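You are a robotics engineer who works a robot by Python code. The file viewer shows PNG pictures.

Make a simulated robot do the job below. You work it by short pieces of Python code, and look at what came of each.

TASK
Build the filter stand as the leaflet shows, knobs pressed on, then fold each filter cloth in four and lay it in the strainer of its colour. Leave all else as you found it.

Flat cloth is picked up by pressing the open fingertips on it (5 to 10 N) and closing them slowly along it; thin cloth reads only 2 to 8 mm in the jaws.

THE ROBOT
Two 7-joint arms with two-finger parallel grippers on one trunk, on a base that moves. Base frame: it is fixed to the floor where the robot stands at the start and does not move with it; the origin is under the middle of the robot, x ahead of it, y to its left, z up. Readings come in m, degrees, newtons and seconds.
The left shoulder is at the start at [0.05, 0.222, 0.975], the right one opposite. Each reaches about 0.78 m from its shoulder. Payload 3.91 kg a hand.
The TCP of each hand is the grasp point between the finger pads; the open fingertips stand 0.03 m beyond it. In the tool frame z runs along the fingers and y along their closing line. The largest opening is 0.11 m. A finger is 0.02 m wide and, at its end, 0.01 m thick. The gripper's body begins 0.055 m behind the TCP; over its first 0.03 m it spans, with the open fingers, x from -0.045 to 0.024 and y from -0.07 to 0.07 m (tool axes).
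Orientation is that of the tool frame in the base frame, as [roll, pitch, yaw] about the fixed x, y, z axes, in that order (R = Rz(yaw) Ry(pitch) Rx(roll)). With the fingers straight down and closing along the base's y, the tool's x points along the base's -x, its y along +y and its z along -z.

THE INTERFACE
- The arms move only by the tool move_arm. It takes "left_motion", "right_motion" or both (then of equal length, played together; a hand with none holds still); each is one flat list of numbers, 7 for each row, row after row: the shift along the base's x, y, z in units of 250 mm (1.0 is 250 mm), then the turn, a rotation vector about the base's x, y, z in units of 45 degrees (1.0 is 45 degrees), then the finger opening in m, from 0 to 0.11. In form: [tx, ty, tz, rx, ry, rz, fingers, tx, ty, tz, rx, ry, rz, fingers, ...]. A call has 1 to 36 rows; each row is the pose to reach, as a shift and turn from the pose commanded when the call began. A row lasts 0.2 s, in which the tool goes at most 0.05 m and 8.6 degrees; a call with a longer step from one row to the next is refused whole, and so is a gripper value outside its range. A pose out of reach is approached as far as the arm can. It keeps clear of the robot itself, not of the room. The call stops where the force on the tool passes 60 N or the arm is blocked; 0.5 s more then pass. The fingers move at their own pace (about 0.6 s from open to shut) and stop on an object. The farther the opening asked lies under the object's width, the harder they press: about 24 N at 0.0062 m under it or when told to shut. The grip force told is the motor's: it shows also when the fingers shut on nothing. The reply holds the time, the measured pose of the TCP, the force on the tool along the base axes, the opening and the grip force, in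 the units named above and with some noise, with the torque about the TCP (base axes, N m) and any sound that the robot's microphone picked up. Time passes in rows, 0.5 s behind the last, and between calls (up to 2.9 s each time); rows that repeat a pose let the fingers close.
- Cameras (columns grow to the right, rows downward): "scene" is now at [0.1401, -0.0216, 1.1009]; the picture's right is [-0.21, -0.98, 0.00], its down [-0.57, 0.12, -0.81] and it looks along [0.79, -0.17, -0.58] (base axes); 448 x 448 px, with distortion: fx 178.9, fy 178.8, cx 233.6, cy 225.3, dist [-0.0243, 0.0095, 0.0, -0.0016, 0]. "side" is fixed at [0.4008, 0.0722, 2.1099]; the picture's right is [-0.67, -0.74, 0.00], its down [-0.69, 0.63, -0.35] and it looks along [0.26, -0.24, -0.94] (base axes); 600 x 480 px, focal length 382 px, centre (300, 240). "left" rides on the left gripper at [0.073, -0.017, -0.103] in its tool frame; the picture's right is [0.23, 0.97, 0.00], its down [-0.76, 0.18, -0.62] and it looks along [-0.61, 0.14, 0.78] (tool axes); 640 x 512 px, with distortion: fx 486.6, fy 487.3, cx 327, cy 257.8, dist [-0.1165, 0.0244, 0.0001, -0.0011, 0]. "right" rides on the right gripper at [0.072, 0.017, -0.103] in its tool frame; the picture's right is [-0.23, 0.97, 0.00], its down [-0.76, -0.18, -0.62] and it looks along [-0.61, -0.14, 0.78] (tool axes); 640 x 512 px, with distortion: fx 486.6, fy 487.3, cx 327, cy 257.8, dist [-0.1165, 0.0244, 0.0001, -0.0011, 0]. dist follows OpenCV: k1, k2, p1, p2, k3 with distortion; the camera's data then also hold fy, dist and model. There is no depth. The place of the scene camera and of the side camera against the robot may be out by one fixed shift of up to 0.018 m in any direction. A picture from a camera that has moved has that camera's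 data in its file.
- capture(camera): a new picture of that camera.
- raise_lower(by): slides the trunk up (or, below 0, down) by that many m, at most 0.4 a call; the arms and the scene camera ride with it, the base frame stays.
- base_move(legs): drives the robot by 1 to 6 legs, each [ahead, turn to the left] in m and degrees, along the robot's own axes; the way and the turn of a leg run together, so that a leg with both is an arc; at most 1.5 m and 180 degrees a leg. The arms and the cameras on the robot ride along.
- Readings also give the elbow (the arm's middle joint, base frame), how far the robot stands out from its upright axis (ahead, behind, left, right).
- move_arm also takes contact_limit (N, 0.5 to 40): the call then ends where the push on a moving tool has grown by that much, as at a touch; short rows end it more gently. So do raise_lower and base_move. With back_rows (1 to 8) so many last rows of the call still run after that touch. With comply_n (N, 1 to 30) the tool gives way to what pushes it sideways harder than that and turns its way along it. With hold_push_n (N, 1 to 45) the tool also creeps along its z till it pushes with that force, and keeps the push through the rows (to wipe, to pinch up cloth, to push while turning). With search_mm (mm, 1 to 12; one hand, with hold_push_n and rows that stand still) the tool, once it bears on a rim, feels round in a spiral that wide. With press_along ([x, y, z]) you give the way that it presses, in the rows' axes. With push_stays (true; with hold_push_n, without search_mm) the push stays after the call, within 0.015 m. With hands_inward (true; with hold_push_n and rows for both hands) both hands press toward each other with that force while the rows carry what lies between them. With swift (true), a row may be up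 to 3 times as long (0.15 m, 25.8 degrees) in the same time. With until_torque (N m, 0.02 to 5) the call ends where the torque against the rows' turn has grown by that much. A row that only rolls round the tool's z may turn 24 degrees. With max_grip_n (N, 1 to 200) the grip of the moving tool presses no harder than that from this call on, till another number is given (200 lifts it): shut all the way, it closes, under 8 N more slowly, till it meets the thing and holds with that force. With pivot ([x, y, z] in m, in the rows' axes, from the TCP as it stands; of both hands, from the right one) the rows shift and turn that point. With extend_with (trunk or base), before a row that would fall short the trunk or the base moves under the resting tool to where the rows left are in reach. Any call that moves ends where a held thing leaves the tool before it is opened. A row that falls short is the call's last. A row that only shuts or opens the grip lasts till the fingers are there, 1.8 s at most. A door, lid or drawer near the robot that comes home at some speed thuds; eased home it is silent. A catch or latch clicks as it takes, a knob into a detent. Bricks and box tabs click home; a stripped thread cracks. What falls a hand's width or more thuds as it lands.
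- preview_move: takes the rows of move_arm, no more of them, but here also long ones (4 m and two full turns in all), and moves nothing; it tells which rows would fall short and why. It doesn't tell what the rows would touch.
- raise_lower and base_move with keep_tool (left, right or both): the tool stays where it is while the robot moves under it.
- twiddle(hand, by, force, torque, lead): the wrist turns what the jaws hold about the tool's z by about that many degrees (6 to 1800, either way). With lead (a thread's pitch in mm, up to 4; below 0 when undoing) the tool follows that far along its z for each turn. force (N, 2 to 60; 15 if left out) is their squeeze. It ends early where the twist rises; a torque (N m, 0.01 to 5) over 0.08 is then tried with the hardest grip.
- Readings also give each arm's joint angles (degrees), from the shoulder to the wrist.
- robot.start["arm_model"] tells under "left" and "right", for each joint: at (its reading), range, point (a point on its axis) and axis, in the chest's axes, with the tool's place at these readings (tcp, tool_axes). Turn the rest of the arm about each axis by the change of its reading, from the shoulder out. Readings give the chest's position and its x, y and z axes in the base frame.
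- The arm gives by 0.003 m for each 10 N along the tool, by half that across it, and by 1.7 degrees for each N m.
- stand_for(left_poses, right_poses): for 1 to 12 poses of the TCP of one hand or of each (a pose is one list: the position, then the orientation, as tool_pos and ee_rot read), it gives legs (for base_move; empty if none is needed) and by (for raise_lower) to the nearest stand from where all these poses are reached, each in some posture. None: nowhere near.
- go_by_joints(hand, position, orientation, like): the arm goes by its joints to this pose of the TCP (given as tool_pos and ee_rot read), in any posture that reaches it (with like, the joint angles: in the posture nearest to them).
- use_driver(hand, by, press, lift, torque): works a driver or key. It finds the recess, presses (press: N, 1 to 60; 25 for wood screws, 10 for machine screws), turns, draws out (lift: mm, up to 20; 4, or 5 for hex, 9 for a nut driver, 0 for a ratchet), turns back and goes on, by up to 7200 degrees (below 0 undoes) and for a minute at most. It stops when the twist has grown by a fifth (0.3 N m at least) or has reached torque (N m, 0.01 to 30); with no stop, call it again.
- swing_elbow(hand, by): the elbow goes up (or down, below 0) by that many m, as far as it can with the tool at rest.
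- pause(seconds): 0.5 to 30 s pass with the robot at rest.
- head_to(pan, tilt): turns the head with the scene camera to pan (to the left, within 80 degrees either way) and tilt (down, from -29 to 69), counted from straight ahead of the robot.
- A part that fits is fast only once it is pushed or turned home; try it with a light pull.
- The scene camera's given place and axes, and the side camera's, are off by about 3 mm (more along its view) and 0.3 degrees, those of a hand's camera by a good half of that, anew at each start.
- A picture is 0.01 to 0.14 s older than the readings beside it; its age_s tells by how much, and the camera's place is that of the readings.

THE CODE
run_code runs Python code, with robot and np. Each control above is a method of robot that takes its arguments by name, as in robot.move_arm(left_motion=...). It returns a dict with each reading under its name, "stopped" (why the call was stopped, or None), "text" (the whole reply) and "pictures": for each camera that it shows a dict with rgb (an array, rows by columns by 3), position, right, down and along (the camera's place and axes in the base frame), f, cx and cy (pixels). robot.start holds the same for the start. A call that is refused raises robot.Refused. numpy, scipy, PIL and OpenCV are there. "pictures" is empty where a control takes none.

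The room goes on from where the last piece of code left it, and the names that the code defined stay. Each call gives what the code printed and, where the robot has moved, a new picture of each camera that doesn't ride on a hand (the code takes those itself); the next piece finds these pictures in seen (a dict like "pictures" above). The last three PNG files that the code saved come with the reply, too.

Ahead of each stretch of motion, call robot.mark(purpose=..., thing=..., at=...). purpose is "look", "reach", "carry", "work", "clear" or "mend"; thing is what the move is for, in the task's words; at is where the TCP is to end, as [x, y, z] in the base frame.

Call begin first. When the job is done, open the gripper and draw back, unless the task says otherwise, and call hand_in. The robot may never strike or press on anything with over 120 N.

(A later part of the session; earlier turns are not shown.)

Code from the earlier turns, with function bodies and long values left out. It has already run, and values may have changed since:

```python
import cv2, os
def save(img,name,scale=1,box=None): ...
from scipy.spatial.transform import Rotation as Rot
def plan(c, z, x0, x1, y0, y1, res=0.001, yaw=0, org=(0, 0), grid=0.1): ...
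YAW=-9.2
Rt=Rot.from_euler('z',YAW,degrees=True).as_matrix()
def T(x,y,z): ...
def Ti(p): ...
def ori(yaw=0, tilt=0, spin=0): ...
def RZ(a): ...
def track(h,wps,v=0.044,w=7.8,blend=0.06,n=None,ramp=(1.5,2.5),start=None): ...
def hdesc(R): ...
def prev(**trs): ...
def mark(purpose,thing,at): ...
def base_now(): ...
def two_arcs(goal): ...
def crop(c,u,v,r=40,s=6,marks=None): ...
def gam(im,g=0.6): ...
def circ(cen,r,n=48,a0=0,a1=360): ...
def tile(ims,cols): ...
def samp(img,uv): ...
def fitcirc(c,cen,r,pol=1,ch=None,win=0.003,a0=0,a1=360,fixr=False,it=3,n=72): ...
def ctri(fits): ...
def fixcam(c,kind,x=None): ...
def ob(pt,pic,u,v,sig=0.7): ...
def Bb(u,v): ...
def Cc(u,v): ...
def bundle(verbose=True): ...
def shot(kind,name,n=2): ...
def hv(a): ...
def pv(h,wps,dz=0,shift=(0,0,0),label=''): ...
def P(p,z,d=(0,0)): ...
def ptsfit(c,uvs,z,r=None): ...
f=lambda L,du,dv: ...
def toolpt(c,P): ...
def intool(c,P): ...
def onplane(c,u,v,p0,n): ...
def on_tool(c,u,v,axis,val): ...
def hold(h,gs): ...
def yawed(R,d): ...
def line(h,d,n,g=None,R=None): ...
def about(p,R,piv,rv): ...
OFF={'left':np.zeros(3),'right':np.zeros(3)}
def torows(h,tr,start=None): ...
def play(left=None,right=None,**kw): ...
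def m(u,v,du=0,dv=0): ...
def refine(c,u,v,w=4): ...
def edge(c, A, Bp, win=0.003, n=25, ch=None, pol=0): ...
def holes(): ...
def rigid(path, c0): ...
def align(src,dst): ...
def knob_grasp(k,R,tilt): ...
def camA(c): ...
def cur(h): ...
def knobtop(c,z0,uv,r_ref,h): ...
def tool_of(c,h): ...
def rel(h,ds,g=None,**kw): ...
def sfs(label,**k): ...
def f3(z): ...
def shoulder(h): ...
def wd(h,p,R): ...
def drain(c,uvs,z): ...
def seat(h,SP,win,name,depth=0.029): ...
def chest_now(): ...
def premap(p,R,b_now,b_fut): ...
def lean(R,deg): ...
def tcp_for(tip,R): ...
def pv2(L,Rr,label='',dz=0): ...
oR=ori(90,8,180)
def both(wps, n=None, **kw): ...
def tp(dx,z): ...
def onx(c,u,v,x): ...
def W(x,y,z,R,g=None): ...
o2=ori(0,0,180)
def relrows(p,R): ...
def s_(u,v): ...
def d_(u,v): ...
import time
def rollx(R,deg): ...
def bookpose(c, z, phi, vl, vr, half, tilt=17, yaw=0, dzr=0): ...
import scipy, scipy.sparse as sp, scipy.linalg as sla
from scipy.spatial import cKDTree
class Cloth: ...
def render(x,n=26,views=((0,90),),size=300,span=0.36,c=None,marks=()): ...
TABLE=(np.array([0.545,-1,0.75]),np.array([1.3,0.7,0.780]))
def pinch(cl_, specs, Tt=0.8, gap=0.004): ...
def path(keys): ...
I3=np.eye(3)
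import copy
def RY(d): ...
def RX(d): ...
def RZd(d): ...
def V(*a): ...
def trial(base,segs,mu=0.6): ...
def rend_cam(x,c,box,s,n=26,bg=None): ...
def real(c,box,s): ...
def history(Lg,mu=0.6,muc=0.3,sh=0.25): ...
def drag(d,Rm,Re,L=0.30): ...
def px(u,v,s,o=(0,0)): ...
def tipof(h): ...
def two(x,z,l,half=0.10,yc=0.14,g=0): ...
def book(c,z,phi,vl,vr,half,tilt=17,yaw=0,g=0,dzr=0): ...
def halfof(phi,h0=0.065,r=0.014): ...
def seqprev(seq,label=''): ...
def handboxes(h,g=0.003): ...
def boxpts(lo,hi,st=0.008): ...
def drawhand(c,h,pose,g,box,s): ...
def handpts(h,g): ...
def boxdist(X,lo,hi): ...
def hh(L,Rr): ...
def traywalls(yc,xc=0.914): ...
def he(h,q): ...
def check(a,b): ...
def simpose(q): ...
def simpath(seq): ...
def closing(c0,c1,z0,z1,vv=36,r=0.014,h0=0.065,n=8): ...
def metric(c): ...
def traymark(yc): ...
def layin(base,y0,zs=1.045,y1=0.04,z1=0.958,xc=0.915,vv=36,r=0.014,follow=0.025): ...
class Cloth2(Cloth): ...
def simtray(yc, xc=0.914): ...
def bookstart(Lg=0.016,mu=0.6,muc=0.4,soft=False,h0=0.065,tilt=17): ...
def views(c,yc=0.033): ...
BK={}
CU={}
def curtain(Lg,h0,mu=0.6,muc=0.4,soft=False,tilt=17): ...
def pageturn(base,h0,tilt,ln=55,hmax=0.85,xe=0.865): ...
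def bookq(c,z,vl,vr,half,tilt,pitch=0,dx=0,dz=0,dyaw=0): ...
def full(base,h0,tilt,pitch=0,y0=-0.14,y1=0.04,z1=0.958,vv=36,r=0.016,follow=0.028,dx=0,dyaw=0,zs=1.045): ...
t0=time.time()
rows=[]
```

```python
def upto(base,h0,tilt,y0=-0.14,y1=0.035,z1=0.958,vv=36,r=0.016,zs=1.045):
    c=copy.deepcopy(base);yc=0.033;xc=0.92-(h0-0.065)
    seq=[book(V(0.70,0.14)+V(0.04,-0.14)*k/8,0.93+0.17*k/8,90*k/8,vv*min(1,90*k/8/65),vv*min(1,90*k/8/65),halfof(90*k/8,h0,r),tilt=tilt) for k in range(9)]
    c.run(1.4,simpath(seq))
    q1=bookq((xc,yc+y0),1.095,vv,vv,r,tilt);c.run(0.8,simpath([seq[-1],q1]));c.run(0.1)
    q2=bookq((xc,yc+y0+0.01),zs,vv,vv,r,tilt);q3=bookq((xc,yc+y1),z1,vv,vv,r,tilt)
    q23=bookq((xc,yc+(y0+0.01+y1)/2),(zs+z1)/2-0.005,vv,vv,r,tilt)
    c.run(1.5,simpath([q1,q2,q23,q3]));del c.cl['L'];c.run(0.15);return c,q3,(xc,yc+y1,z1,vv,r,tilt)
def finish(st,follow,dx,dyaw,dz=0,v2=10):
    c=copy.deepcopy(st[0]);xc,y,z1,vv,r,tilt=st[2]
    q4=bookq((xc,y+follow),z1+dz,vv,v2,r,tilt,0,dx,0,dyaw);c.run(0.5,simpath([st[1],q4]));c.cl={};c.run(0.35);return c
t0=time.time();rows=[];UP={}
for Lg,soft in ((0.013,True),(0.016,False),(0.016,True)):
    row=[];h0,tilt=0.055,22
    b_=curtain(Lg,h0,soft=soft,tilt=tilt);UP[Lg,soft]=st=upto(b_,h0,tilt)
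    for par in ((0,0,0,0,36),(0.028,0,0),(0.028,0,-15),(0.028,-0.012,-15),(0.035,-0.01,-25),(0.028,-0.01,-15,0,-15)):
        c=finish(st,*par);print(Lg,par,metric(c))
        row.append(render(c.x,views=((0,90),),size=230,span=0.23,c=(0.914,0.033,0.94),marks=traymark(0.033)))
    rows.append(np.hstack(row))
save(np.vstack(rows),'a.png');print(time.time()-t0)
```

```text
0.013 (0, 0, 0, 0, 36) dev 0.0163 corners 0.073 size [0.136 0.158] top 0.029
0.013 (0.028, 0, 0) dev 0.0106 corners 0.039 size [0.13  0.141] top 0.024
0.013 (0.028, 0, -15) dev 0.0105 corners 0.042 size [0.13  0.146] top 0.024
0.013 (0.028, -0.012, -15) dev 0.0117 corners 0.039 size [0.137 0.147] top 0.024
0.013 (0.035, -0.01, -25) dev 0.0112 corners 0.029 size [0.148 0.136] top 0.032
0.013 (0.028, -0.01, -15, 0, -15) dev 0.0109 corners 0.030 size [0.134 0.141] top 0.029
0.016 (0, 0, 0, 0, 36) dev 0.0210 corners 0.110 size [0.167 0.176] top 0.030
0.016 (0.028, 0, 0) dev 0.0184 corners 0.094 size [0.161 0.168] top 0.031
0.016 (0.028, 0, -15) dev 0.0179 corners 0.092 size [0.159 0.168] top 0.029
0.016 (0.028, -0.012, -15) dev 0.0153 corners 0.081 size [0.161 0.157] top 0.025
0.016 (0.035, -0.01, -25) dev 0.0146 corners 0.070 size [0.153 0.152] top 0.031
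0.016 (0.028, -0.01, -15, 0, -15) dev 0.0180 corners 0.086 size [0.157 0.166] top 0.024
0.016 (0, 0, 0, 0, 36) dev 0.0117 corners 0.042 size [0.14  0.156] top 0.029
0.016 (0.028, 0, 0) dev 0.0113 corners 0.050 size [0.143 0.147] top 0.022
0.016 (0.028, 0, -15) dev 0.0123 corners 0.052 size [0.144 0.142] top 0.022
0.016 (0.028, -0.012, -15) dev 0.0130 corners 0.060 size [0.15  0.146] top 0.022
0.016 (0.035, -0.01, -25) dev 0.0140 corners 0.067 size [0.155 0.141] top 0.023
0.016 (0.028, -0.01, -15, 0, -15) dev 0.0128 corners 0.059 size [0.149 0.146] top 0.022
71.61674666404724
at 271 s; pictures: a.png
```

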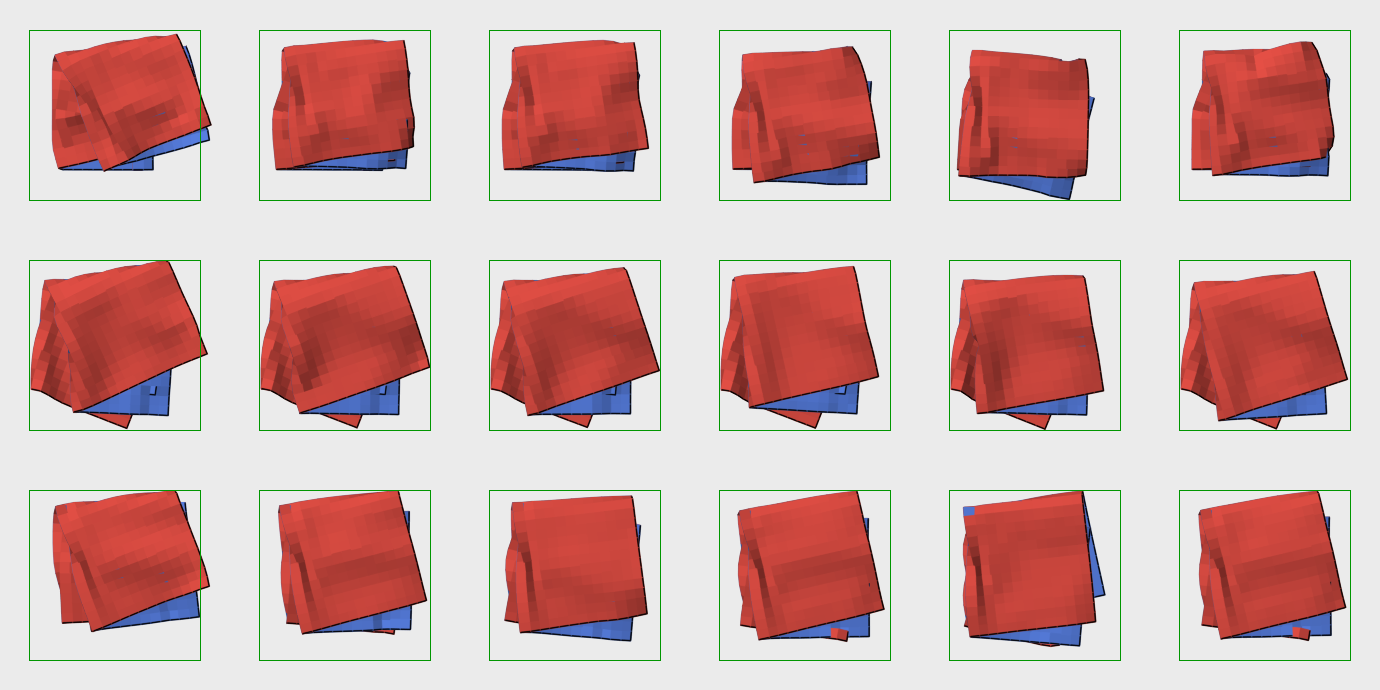

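```python
def halffold(Lg,mu=0.6,muc=0.4):
    c=Cloth2(Lg,mu=mu,muc=muc);c.x+=[0.7045,0.127,0.78];c.boxes=[TABLE]+simtray(0.033)+simtray(-0.157)+simtray(0.223)
    pinch(c,{'L':(0,0.105,0,0.031),'R':(0,-0.105,0,0.031)},0.3)
    a=V(0.7045,0.232,0.78);b=V(0.7045,0.022,0.78)
    c.grab('L',c.cl['L'][0],(a,I3));c.grab('R',c.cl['R'][0],(b,I3))
    def kk(l): return {'L':[(a+d,RY(t)) for d,t in l],'R':[(b+d,RY(t)) for d,t in l]}
    c.run(0.9,path(kk([(V(0,0,0),0),(V(0,0,0.07),3),(V(0.04,0,0.135),10)])));c.run(0.2)
    c.run(1.2,path(kk([(V(0.04,0,0.135),10),(V(-0.018,0,0.065),18),(V(-0.075,0,0.013),25)])));c.cl={};c.run(0.4);return c
def pinch2(c,us,name='L',H=0.025):
    # both layers, closing along v
    ids=np.nonzero((np.min([np.abs(np.abs(c.uv[:,0])-u) for u in us],0)<=0.0101)&(np.abs(c.uv[:,1])<=H+1e-4))[0]
    t=c.uv[ids,1];top=c.uv[ids,0]>0;x0=c.x[ids].copy();yc=x0[:,1].mean();c.cl[name]=(ids,None)
    x1=x0.copy();x1[:,1]=yc+np.sign(t)*np.where(top,0.0045,0.0015);x1[:,2]=0.78+np.where(top,0.003,0)+(H-np.abs(t))
    def poses(f):
        o=x0+(x1-x0)*f;o[:,2]=x0[:,2]+(x1-x0)[:,2]*np.sqrt(1-(1-f)**2);return {name:o}
    c.run(0.5,poses);p=V(x0[:,0].mean(),yc,0.78);c.grab(name,ids,(p,I3));return p
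t0=time.time();rows=[];HF={}
for Lg in (0.013,0.016,0.019):
    HF[Lg]=b_=halffold(Lg);row=[]
    for us in ((0.065,),(0.03,0.10)):
        c=copy.deepcopy(b_);p=pinch2(c,us)
        c.run(1.0,path({'L':[(p,I3),(p+V(0,0,0.14),I3),(V(0.72,0,1.09),I3)]}));c.run(0.6,path({'L':[(V(0.72,0,1.09),I3),(V(0.914,-0.06,1.08),RX(-25))]}));c.run(0.2);h=c.x.copy()
        c.run(1.3,path({'L':[(V(0.914,-0.06,1.08),RX(-25)),(V(0.914,-0.05,1.04),RX(-25)),(V(0.914,0.01,0.99),RX(-30)),(V(0.914,0.07,0.952),RX(-35))]}));c.cl={};c.run(0.5)
        print(Lg,us,metric(c));row+=[render(h,views=((40,10),),size=230,span=0.23),views(c)]
    rows.append(np.hstack(row))
save(np.vstack(rows),'a.png');print(time.time()-t0)
```

```text
0.013 (0.065,) dev 0.0088 corners 0.035 size [0.148 0.139] top 0.019
0.013 (0.03, 0.1) dev 0.0084 corners 0.027 size [0.141 0.136] top 0.022
0.016 (0.065,) dev 0.0103 corners 0.044 size [0.15  0.141] top 0.023
0.016 (0.03, 0.1) dev 0.0080 corners 0.024 size [0.14  0.134] top 0.023
0.019 (0.065,) dev 0.0086 corners 0.028 size [0.135 0.136] top 0.025
0.019 (0.03, 0.1) dev 0.0071 corners 0.018 size [0.134 0.13 ] top 0.030
76.0332202911377
at 271 s; pictures: a.png
```

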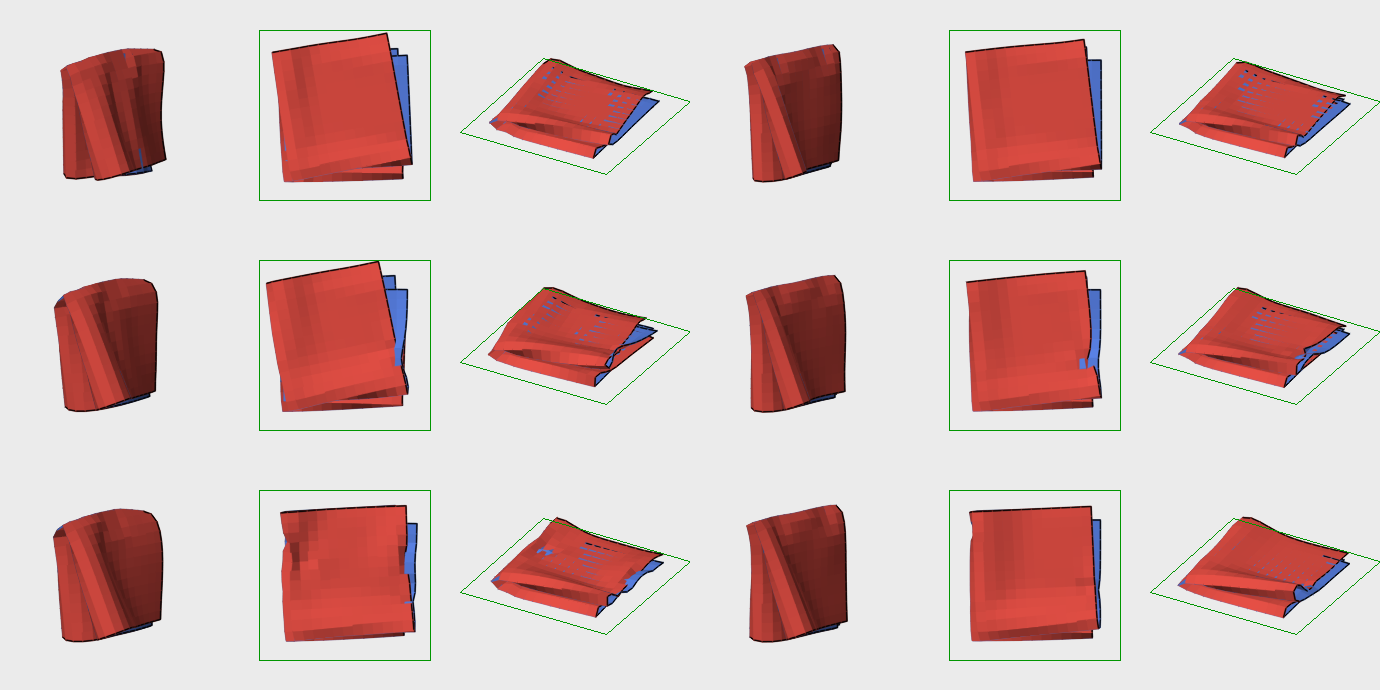

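```python
def pairpose(c,yaw,half,z,l=0,g=0,tilt=8):
    q=book(c,z,0,-l,-l,half,tilt=tilt,yaw=yaw,g=g);return q
def tracks(seq,n=None,**kw):
    if n is None: n=max(len(track('left',[q[0] for q in seq],**kw)),len(track('right',[q[1] for q in seq],**kw)))
    return track('left',[q[0] for q in seq],n=n,**kw),track('right',[q[1] for q in seq],n=n,**kw)
cR=(0.712,0.1555);yR=-7.1;hR=0.099
a,b=tracks([pairpose(cR,yR,hR,0.81,g=0.04),pairpose(cR,yR,hR,0.7845,g=0.04)],blend=0.02)
check(a,b)
mark('reach','red filter cloth',b[-1][0])
play(left=a,right=b,quiet=True)
gs=[0.04]*5+[0.031,0.022,0.013,0,0]
mark('work','red filter cloth',b[-1][0]-[0,0,0.003])
r=play(left=hold('left',gs),right=hold('right',gs),hold_push_n=7,press_along=[0,0,-1],max_grip_n=10)
cl=shot('left','l74',2); cr=shot('right','r74',2); cs=shot('scene','s74',3); cd=shot('side','d74',3)
save(np.hstack([cl['rgb'],cr['rgb']]),'a.png')
save(np.hstack([plan(c,0.781,0.54,0.89,-0.02,0.35,0.0006,yaw=YAW,grid=0.05) for c in (cs,cd)]),'b.png')
```

```text
min hand-hand, L-stand, L-table, R-stand, R-table [0.0299 0.0712 0.0041 0.0566 0.0041] rows [4 2 4 2 4]
  > left joints allow a turn about the tool's z of: [90.0, -250.0]
  > right joints allow a turn about the tool's z of: [170.0, -190.0]
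t=277.6 left T [0.7252 0.2579 0.8119] z[-0.013 -0.133 -0.991] y[-0.992  0.125 -0.003] F [ 1.1 -1.8  5.3] M [0.23 0.01 0.  ] w 0.0022 gf 10.3 
     q [88.1, 46.3, -101.2, 89.7, -83.7, 75.1, -74.2] el [0.466 0.383 1.063]
t=277.6 right T [0.6992 0.0531 0.8109] z[ 0.019  0.136 -0.991] y[ 0.992 -0.127  0.002] F [-0.5 -1.4  8.4] M [-0.09 -0.12  0.14] w 0.0022 gf 10.4 
     q [108.9, 3.9, -124.9, 100.6, -78.4, 47.8, 24.7] el [ 0.739 -0.21   1.16 ]
at 278 s; pictures: scene, side, a.png, b.png
```

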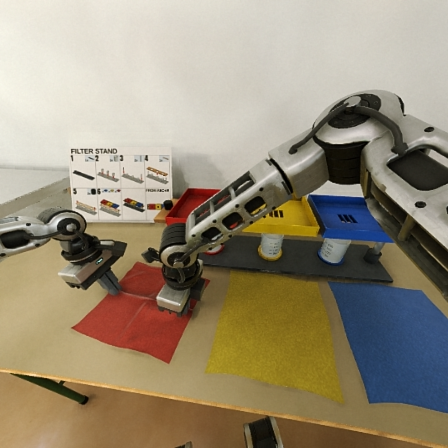

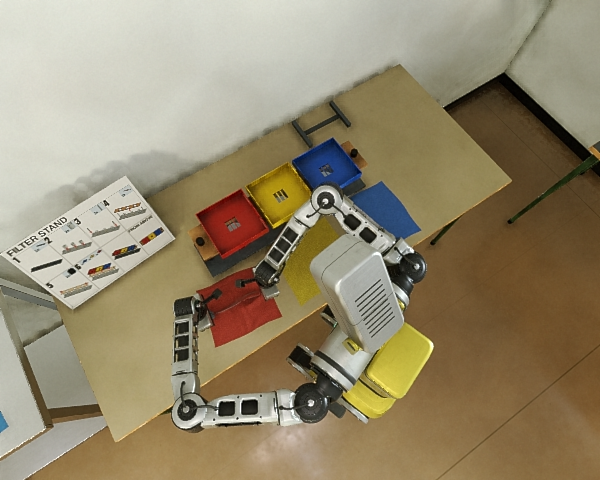

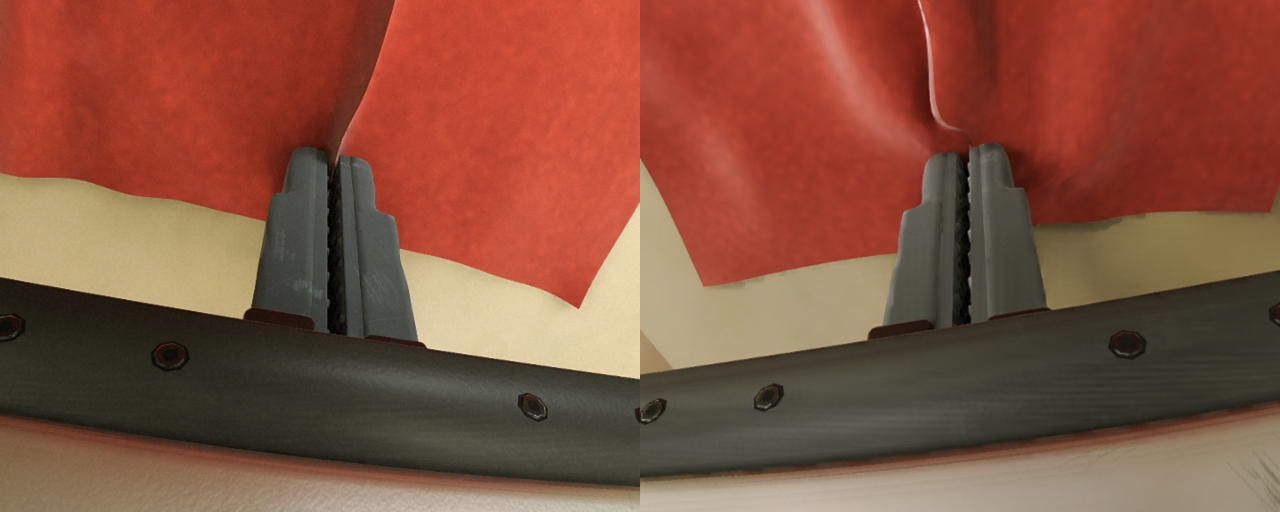

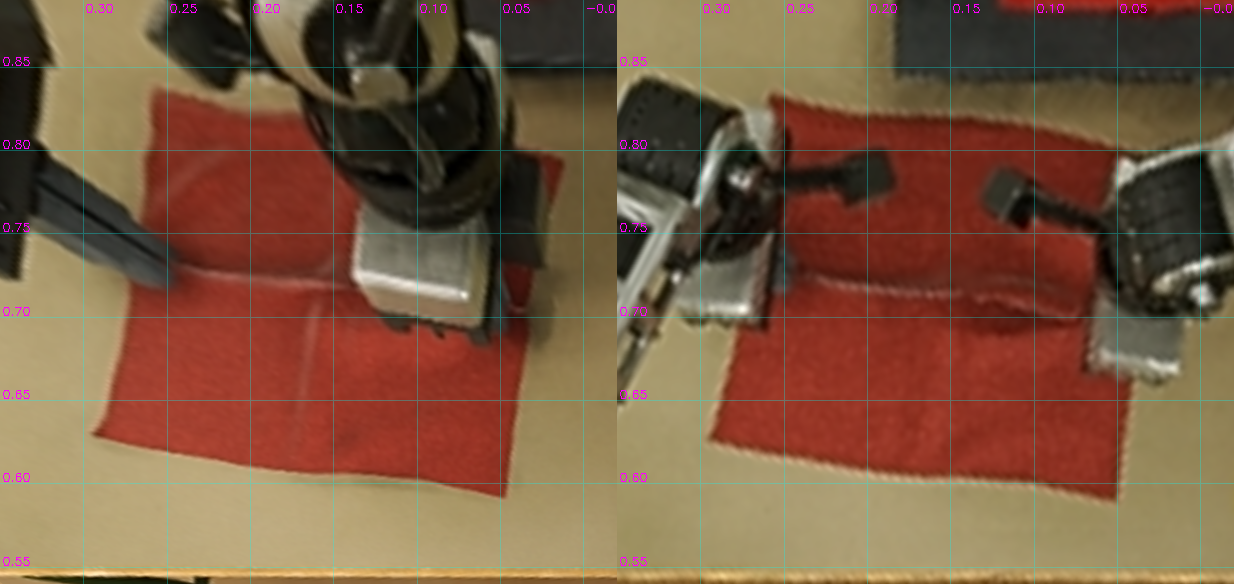

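```python
OFF['left']=np.array([0,0,-0.002]);OFF['right']=np.array([0,0,-0.003])
a,b=tracks([pairpose(cR,yR,hR,0.85,3),pairpose((0.745,0.135),0,hR,0.905,10)],v=0.022)
check(a,b)
mark('work','red filter cloth',b[-1][0])
r=play(left=a,right=b)
cl=shot('left','l75',1); cr=shot('right','r75',1); cs=shot('scene','s75',2)
save(np.hstack([cl['rgb'],cr['rgb']]),'a.png'); save(real(cs,(60,210,240,330),5),'b.png')
```

```text
min hand-hand, L-stand, L-table, R-stand, R-table [0.0294 0.0701 0.0078 0.04   0.0073] rows [0 3 0 6 0]
  > left joints allow a turn about the tool's z of: [110.0, -230.0]
  > right joints allow a turn about the tool's z of: [190.0, -180.0]
t=279.9 left T [0.7394 0.2383 0.9331] z[ 0.168 -0.143 -0.975] y[-0.985 -0.    -0.17 ] F [-0.3 -0.9  1. ] M [ 0.17 -0.01  0.06] w 0.0022 gf 9.9 
     q [98.7, 49.6, -93.3, 98.3, -81.6, 79.9, -61.3] el [0.448 0.391 1.104]
t=279.9 right T [0.7402 0.0321 0.9346] z[ 0.167  0.132 -0.977] y[0.986 0.    0.169] F [ 0.3 -1.2  1. ] M [-0.03  0.18 -0.07] w 0.0022 gf 10.1 
     q [123.4, 12.5, -117.7, 104.2, -72.3, 60.0, 10.9] el [ 0.72  -0.262  1.228]
at 280 s; pictures: scene, side, a.png, b.png
```

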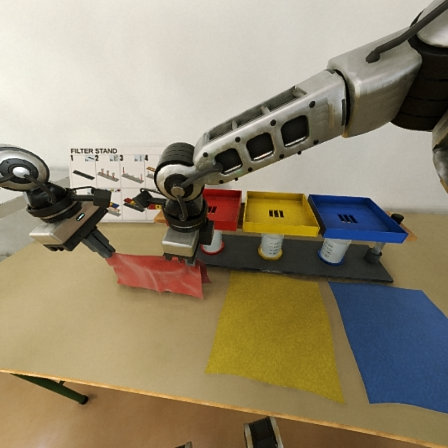

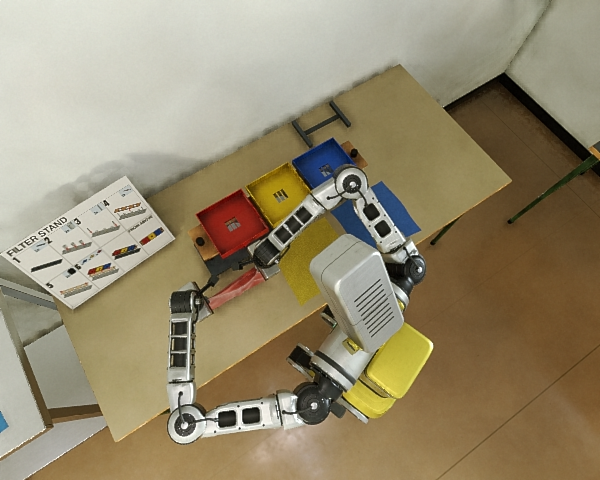

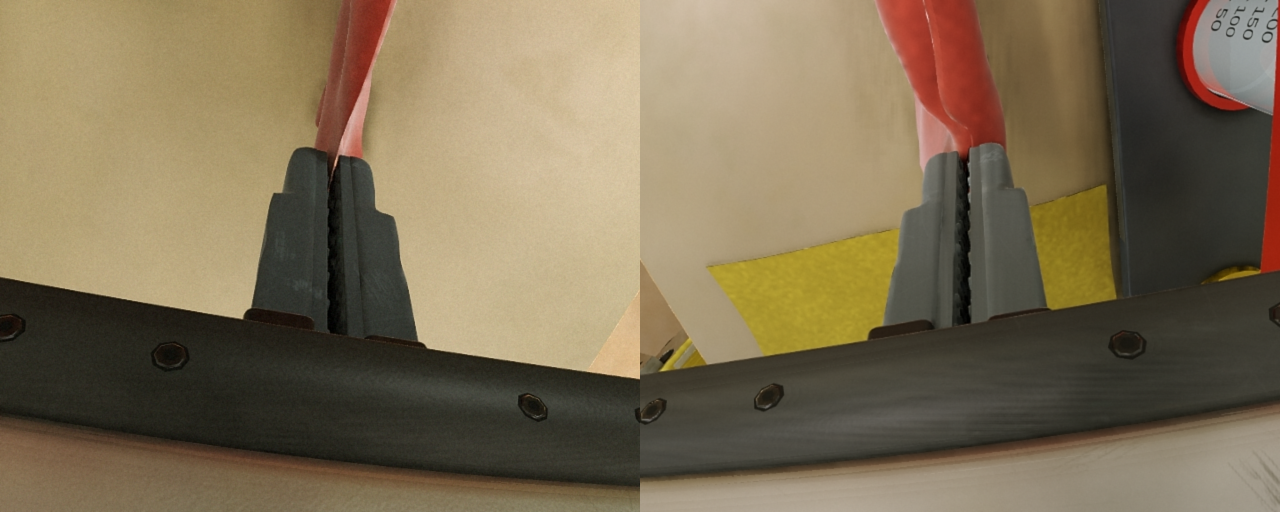

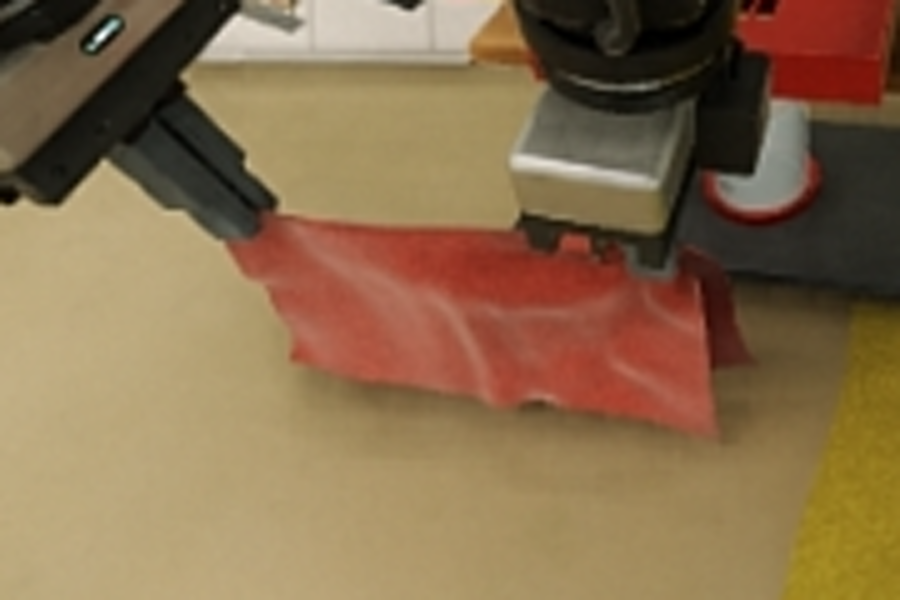

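```python
a,b=tracks([pairpose((0.722,0.135),0,hR,0.885,13),pairpose((0.642,0.135),0,hR,0.808,22),pairpose((0.615,0.135),0,hR,0.793,25)],v=0.017,blend=0.02)
check(a,b);r=prev(left=a,right=b)
if 'every row' in r['text']:
    mark('work','red filter cloth',b[-1][0])
    r=play(left=a,right=b)
    cl=shot('left','l76',2); cr=shot('right','r76',2); cs=shot('scene','s76',3); cd=shot('side','d76',3)
    save(np.hstack([cl['rgb'],cr['rgb']]),'a.png')
    save(np.hstack([plan(c,0.782,0.54,0.80,-0.04,0.31,0.0006,yaw=YAW,grid=0.05) for c in (cs,cd)]),'b.png')
```

```text
min hand-hand, L-stand, L-table, R-stand, R-table [0.0296 0.0884 0.0075 0.0434 0.0075] rows [ 0  0 12  0 12]
PREVIEW {'left': 13, 'right': 13} every row is in reach
  > left joints allow a turn about the tool's z of: [120.0, -220.0]
  > right joints allow a turn about the tool's z of: [130.0, -100.0]
t=284.6 left T [0.603  0.2381 0.8201] z[ 0.417 -0.138 -0.898] y[-0.907  0.001 -0.421] F [ 1.  -1.7 -0.2] M [0.44 0.19 0.15] w 0.0022 gf 10.1 
     q [83.4, 80.9, -103.6, 135.1, -115.4, 52.3, -50.2] el [0.291 0.418 1.062]
t=284.6 right T [0.6027 0.0317 0.8201] z[ 0.421  0.138 -0.896] y[ 0.905 -0.     0.426] F [ 1.4 -0.4  1.7] M [0.18 0.18 0.13] w 0.0022 gf 10.2 
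     q [113.4, -12.9, -119.9, 121.9, -108.7, 67.3, 66.4] el [ 0.693 -0.134  1.179]
at 285 s; pictures: scene, side, a.png, b.png
```

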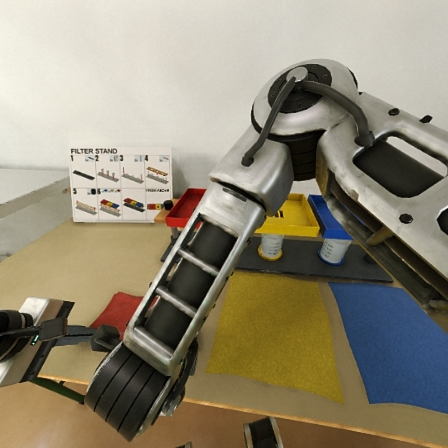

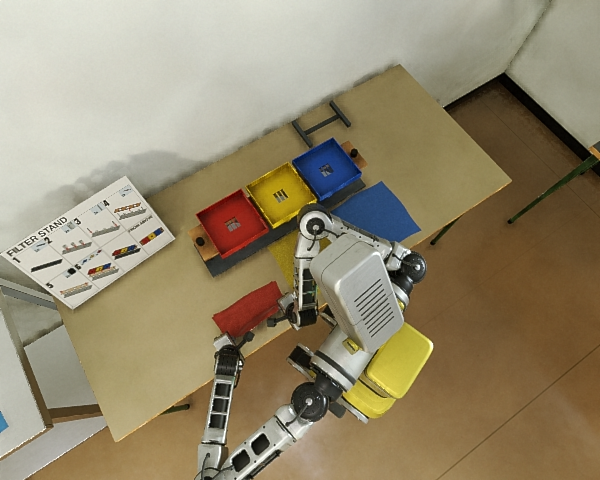

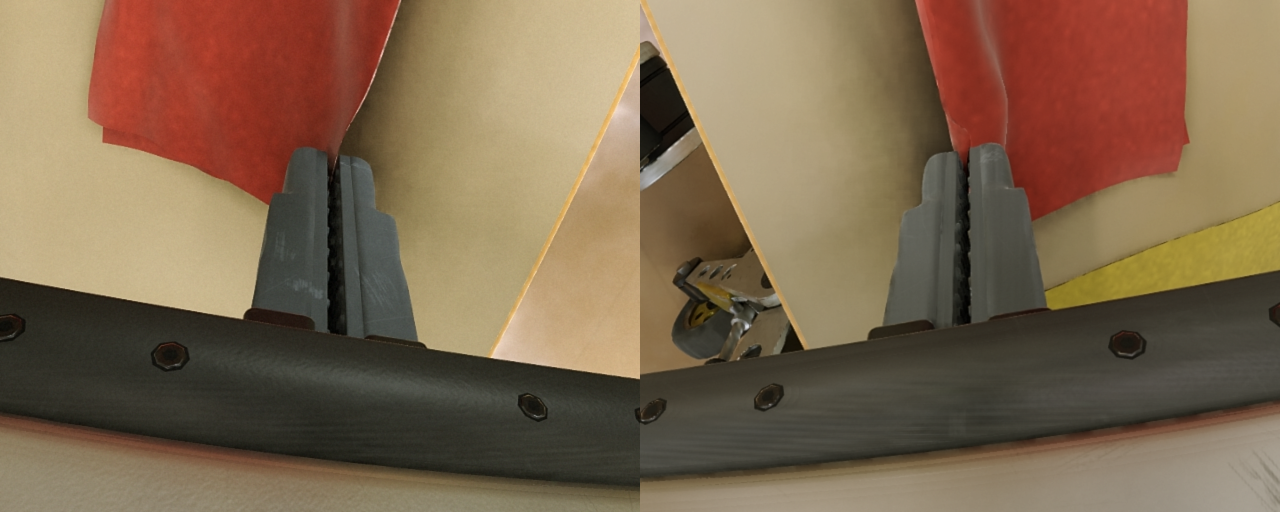

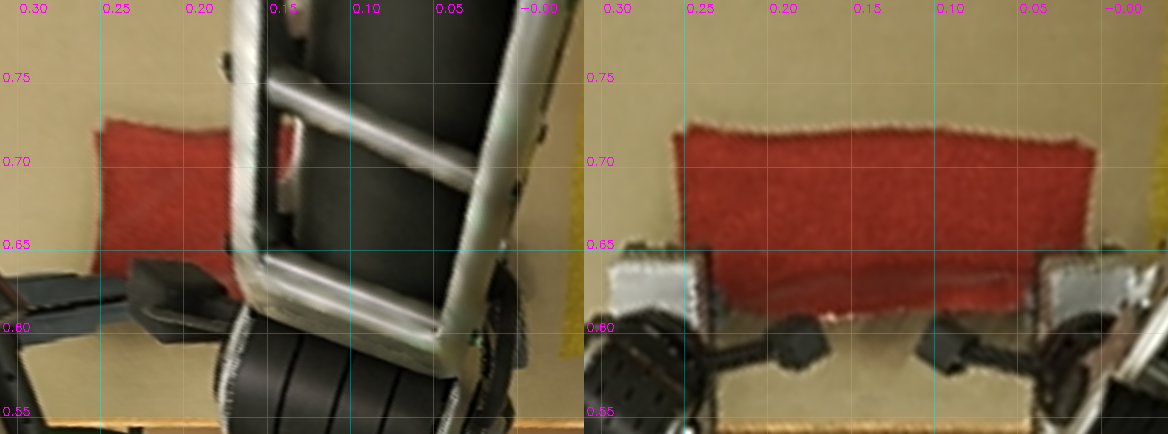

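```python
pL,RL=cur('left');pR,RR=cur('right')
a0=relrows(pL,RL)+[(pL+T(-0.022,0,0.022),RL,0.024)];b0=relrows(pR,RR)+[(pR+T(-0.022,0,0.022),RR,0.024)]
mark('clear','red filter cloth',a0[-1][0])
play(left=a0,right=b0,quiet=True)
a1=track('left',[W(0.615,0.195,0.86,lean(ori(-55,4,180),14),0.05),W(0.668,0.13,0.835,o2,0.05)],blend=0.03)
b1=track('right',[W(0.635,-0.04,0.87,lean(oR,14),0.04),W(0.72,-0.18,0.87,oR,0.04)],blend=0.04,n=len(a1))
check(a1,b1)
mark('reach','red filter cloth',a1[-1][0])
play(left=a1,right=b1)
cl=shot('left','l77',2); cs=shot('scene','s77',4); cd=shot('side','d77',4)
save(np.hstack([cl['rgb'],cv2.resize(cs['rgb'][220:420,40:290],(640,512),interpolation=cv2.INTER_CUBIC)]),'c.png')
save(np.hstack([plan(c,0.782,0.54,0.80,-0.04,0.29,0.0007,yaw=YAW,grid=0.05) for c in (cl,cs,cd)]),'b.png')
```

```text
min hand-hand, L-stand, L-table, R-stand, R-table [0.032  0.0563 0.028  0.036  0.029 ] rows [ 0 14  0 14  0]
  > left joints allow a turn about the tool's z of: [230.0, -110.0]
  > right joints allow a turn about the tool's z of: [180.0, -160.0]
t=289.9 left T [0.6685 0.1306 0.8647] z[ 0.002 -0.003 -1.   ] y[-0.    -1.     0.003] F [-0.7 -1.6  0.3] M [ 0.12 -0.09 -0.11] w 0.05 gf 0.1 
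     q [91.3, 38.9, -95.5, 115.5, -91.0, 85.1, 57.6] el [0.498 0.362 1.079]
t=289.9 right T [ 0.7206 -0.1847  0.8991] z[-0.002  0.146 -0.989] y[ 1.     0.    -0.002] F [ 0.4 -1.4  0.6] M [ 0.08 -0.04  0.14] w 0.0403 gf 0.1 
     q [122.9, 61.0, -123.8, 133.5, -80.9, 68.1, -4.4] el [ 0.682 -0.492  1.152]
at 290 s; pictures: scene, side, c.png, b.png
```

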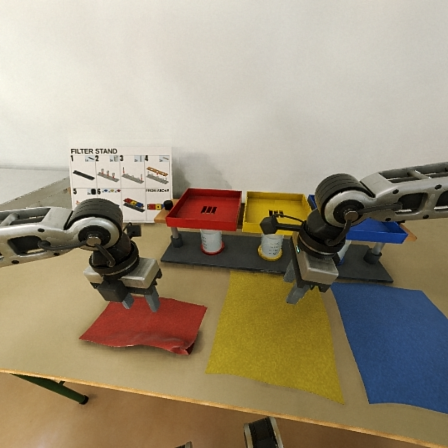

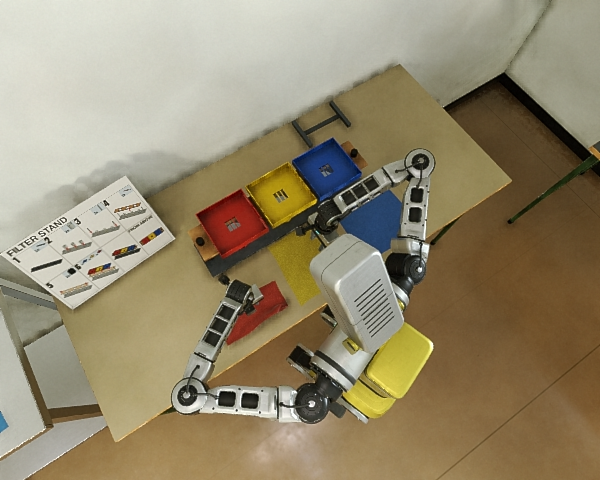

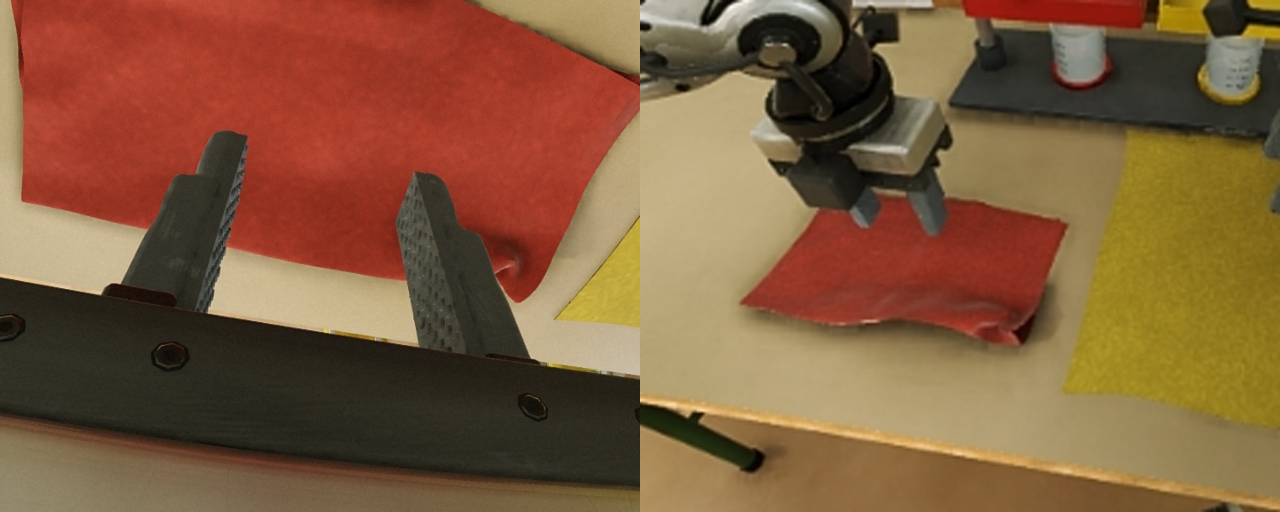

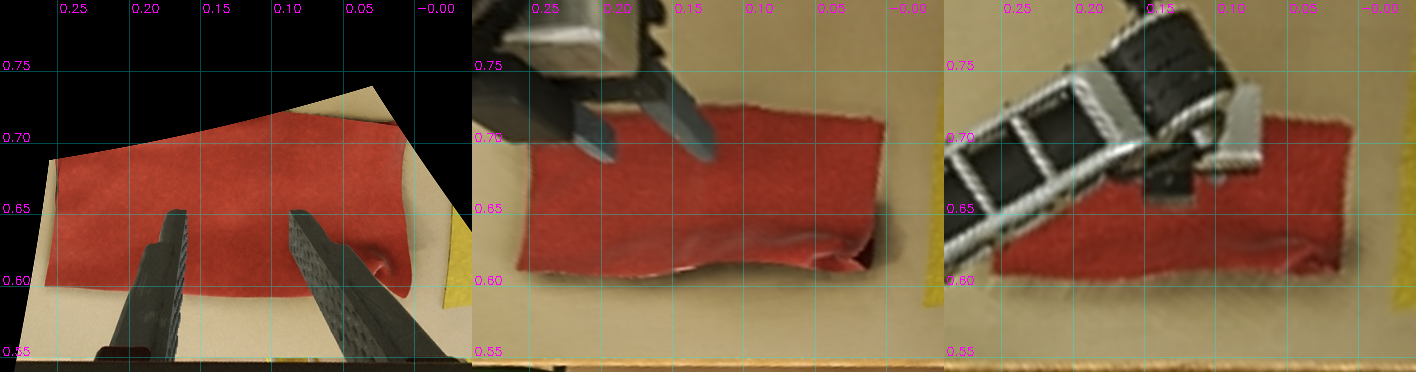

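```python
o2=ori(-1.5,0,180);tip2=T(0.667,0.130,0.779)
aL=tcp_for(tip2+[0,0,0.005],o2)
mark('reach','red filter cloth',aL)
play(left=track('left',[(aL,o2,0.052)],n=4),quiet=True)
gs=[0.052]*5+[0.044,0.036,0.028,0.020,0.013,0,0]
mark('work','red filter cloth',aL-[0,0,0.003])
r=play(left=hold('left',gs),hold_push_n=8,press_along=[0,0,-1],max_grip_n=200)
cl=shot('left','l78',2); cs=shot('scene','s78',4); cd=shot('side','d78',4)
save(np.hstack([cl['rgb'],cv2.resize(cs['rgb'][220:420,40:290],(640,512),interpolation=cv2.INTER_CUBIC)]),'c.png')
save(np.hstack([plan(c,0.782,0.54,0.80,-0.04,0.29,0.0007,yaw=YAW,grid=0.05) for c in (cl,cs,cd)]),'b.png')
save(gam(cl['rgb'],0.7),'a.png',3,box=(230,0,450,330))
```

```text
> left joints allow a turn about the tool's z of: [230.0, -120.0]
t=295.1 left T [0.6671 0.1283 0.8113] z[ 0.002  0.002 -1.   ] y[-0.024 -1.    -0.002] F [-0.5 -2.5  8.3] M [ 0.27 -0.02  0.  ] w 0.0068 gf 13.8 
     q [85.4, 37.8, -99.3, 114.0, -98.4, 80.5, 56.9] el [0.502 0.359 1.052]
at 295 s; pictures: scene, side, c.png, b.png, a.png
```

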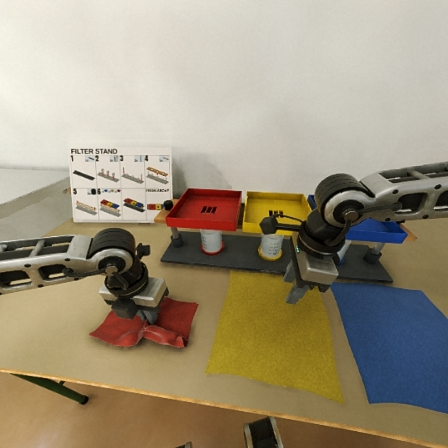

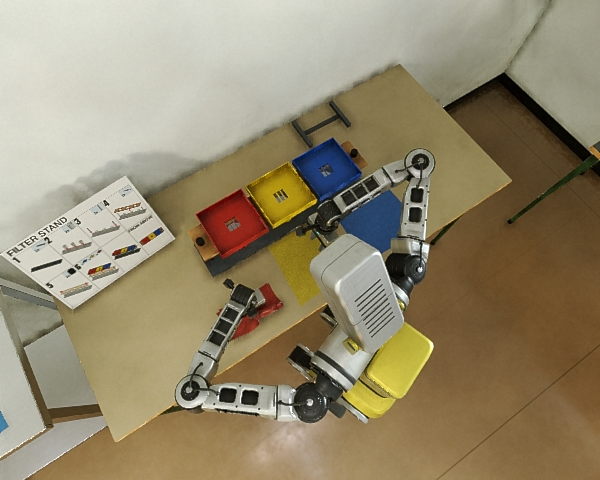

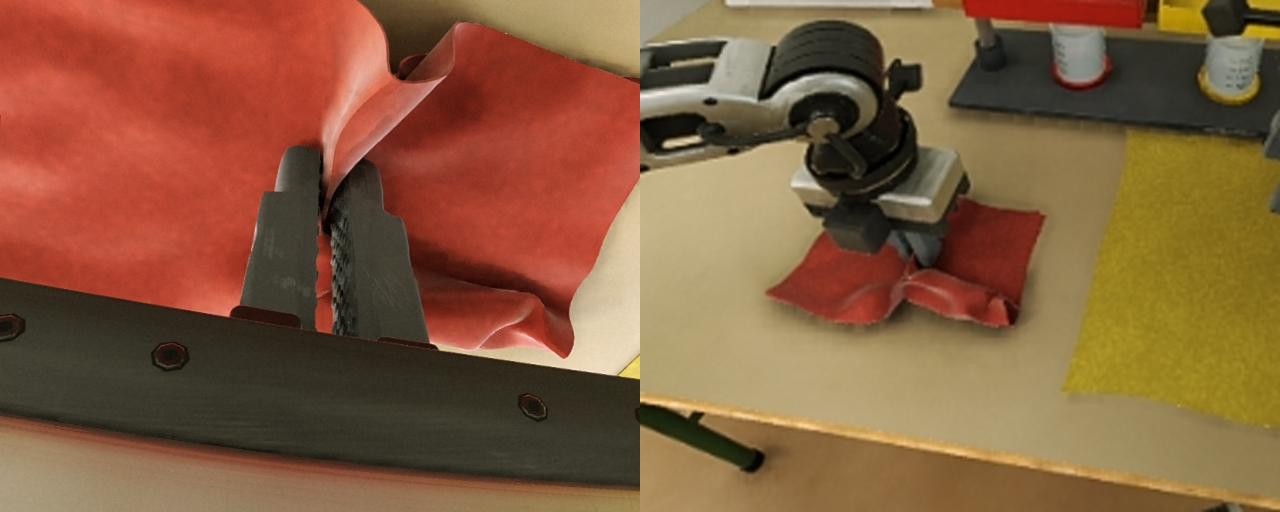

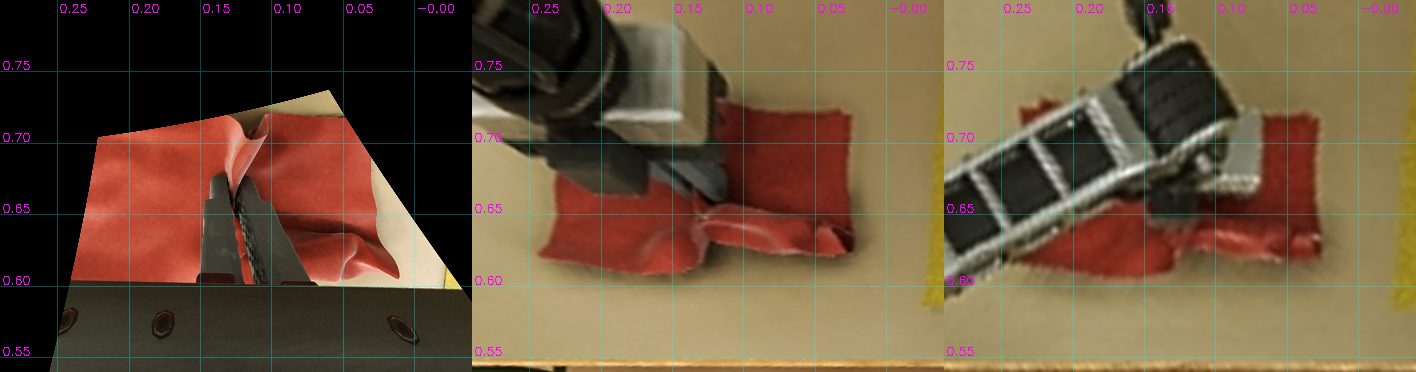

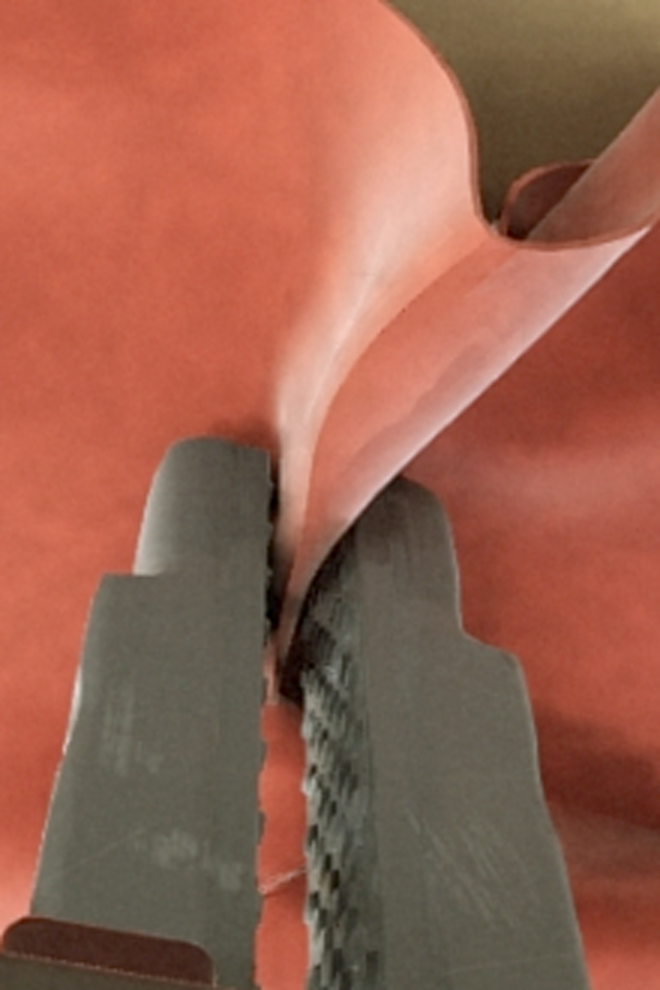

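```python
r=robot.capture(camera='left'); print([k for k in r.keys()]); print(r['text'][:1500])
cl=shot('left','l79',4)
save(gam(cl['rgb'],0.6),'a.png',5,box=(290,0,480,250))
```

```text
['stopped', 'text', 'taken', 'pictures']
taken
at 295 s; pictures: a.png
```

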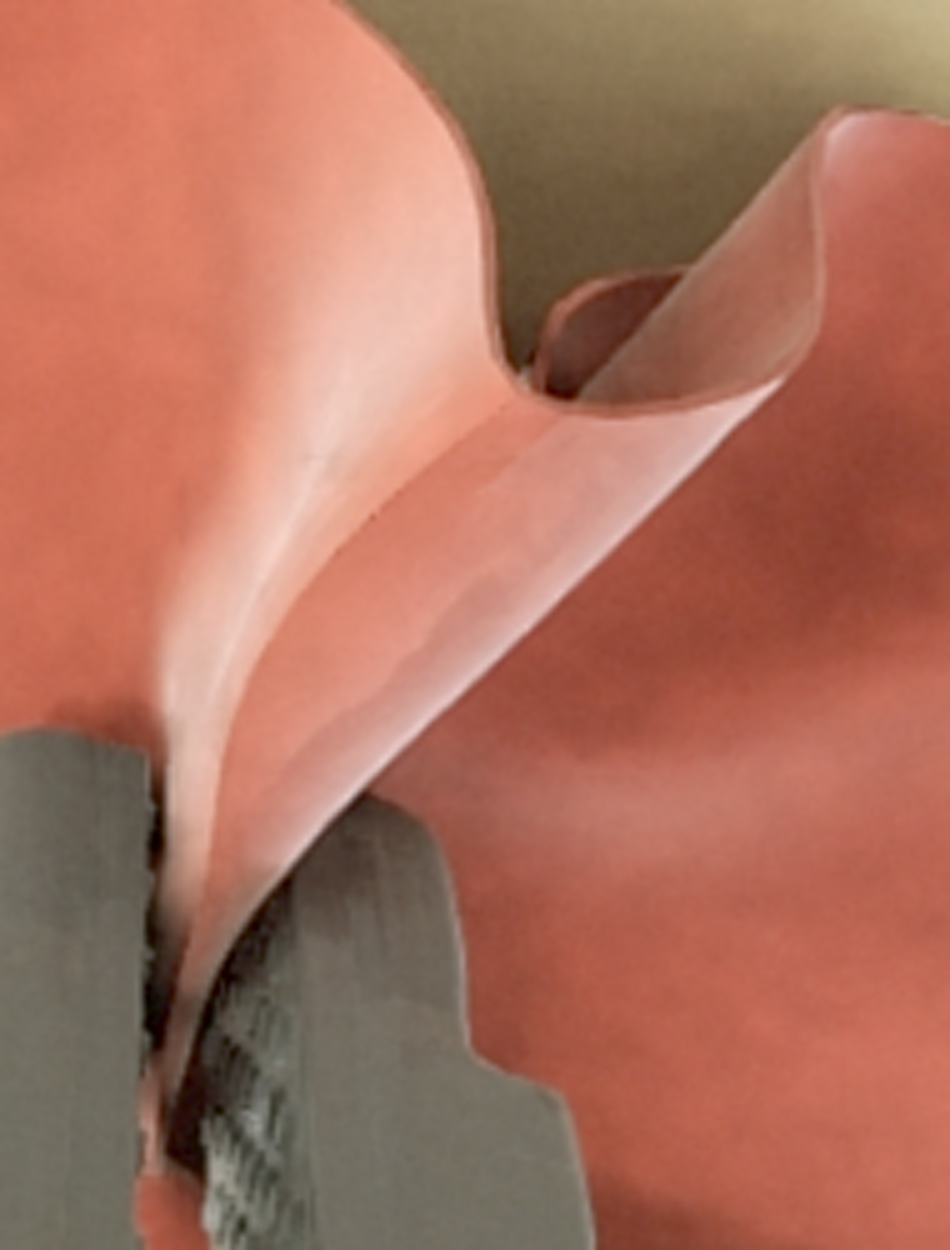

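```python
OFF['left']=np.array([0,0,-0.003])
a=track('left',[W(0.667,0.129,0.822,o2,0)],n=5)
mark('work','red filter cloth',a[-1][0])
play(left=a)
cl=shot('left','l80',3); cs=shot('scene','s80',4)
save(np.hstack([gam(cl['rgb'],0.8),cv2.resize(cs['rgb'][220:420,40:290],(640,512),interpolation=cv2.INTER_CUBIC)]),'c.png')
save(gam(cl['rgb'],0.6),'a.png',4,box=(250,0,500,250))
```

```text
> left joints allow a turn about the tool's z of: [220.0, -110.0]
t=296.4 left T [0.6667 0.1299 0.8515] z[-0.002  0.004 -1.   ] y[-0.024 -1.    -0.003] F [-0.6 -1.6  0.1] M [ 0.21 -0.11  0.05] w 0.0031 gf 5.0 
     q [89.3, 38.6, -95.8, 115.6, -93.2, 84.8, 56.7] el [0.5   0.362 1.07 ]
at 296 s; pictures: scene, side, c.png, a.png
```

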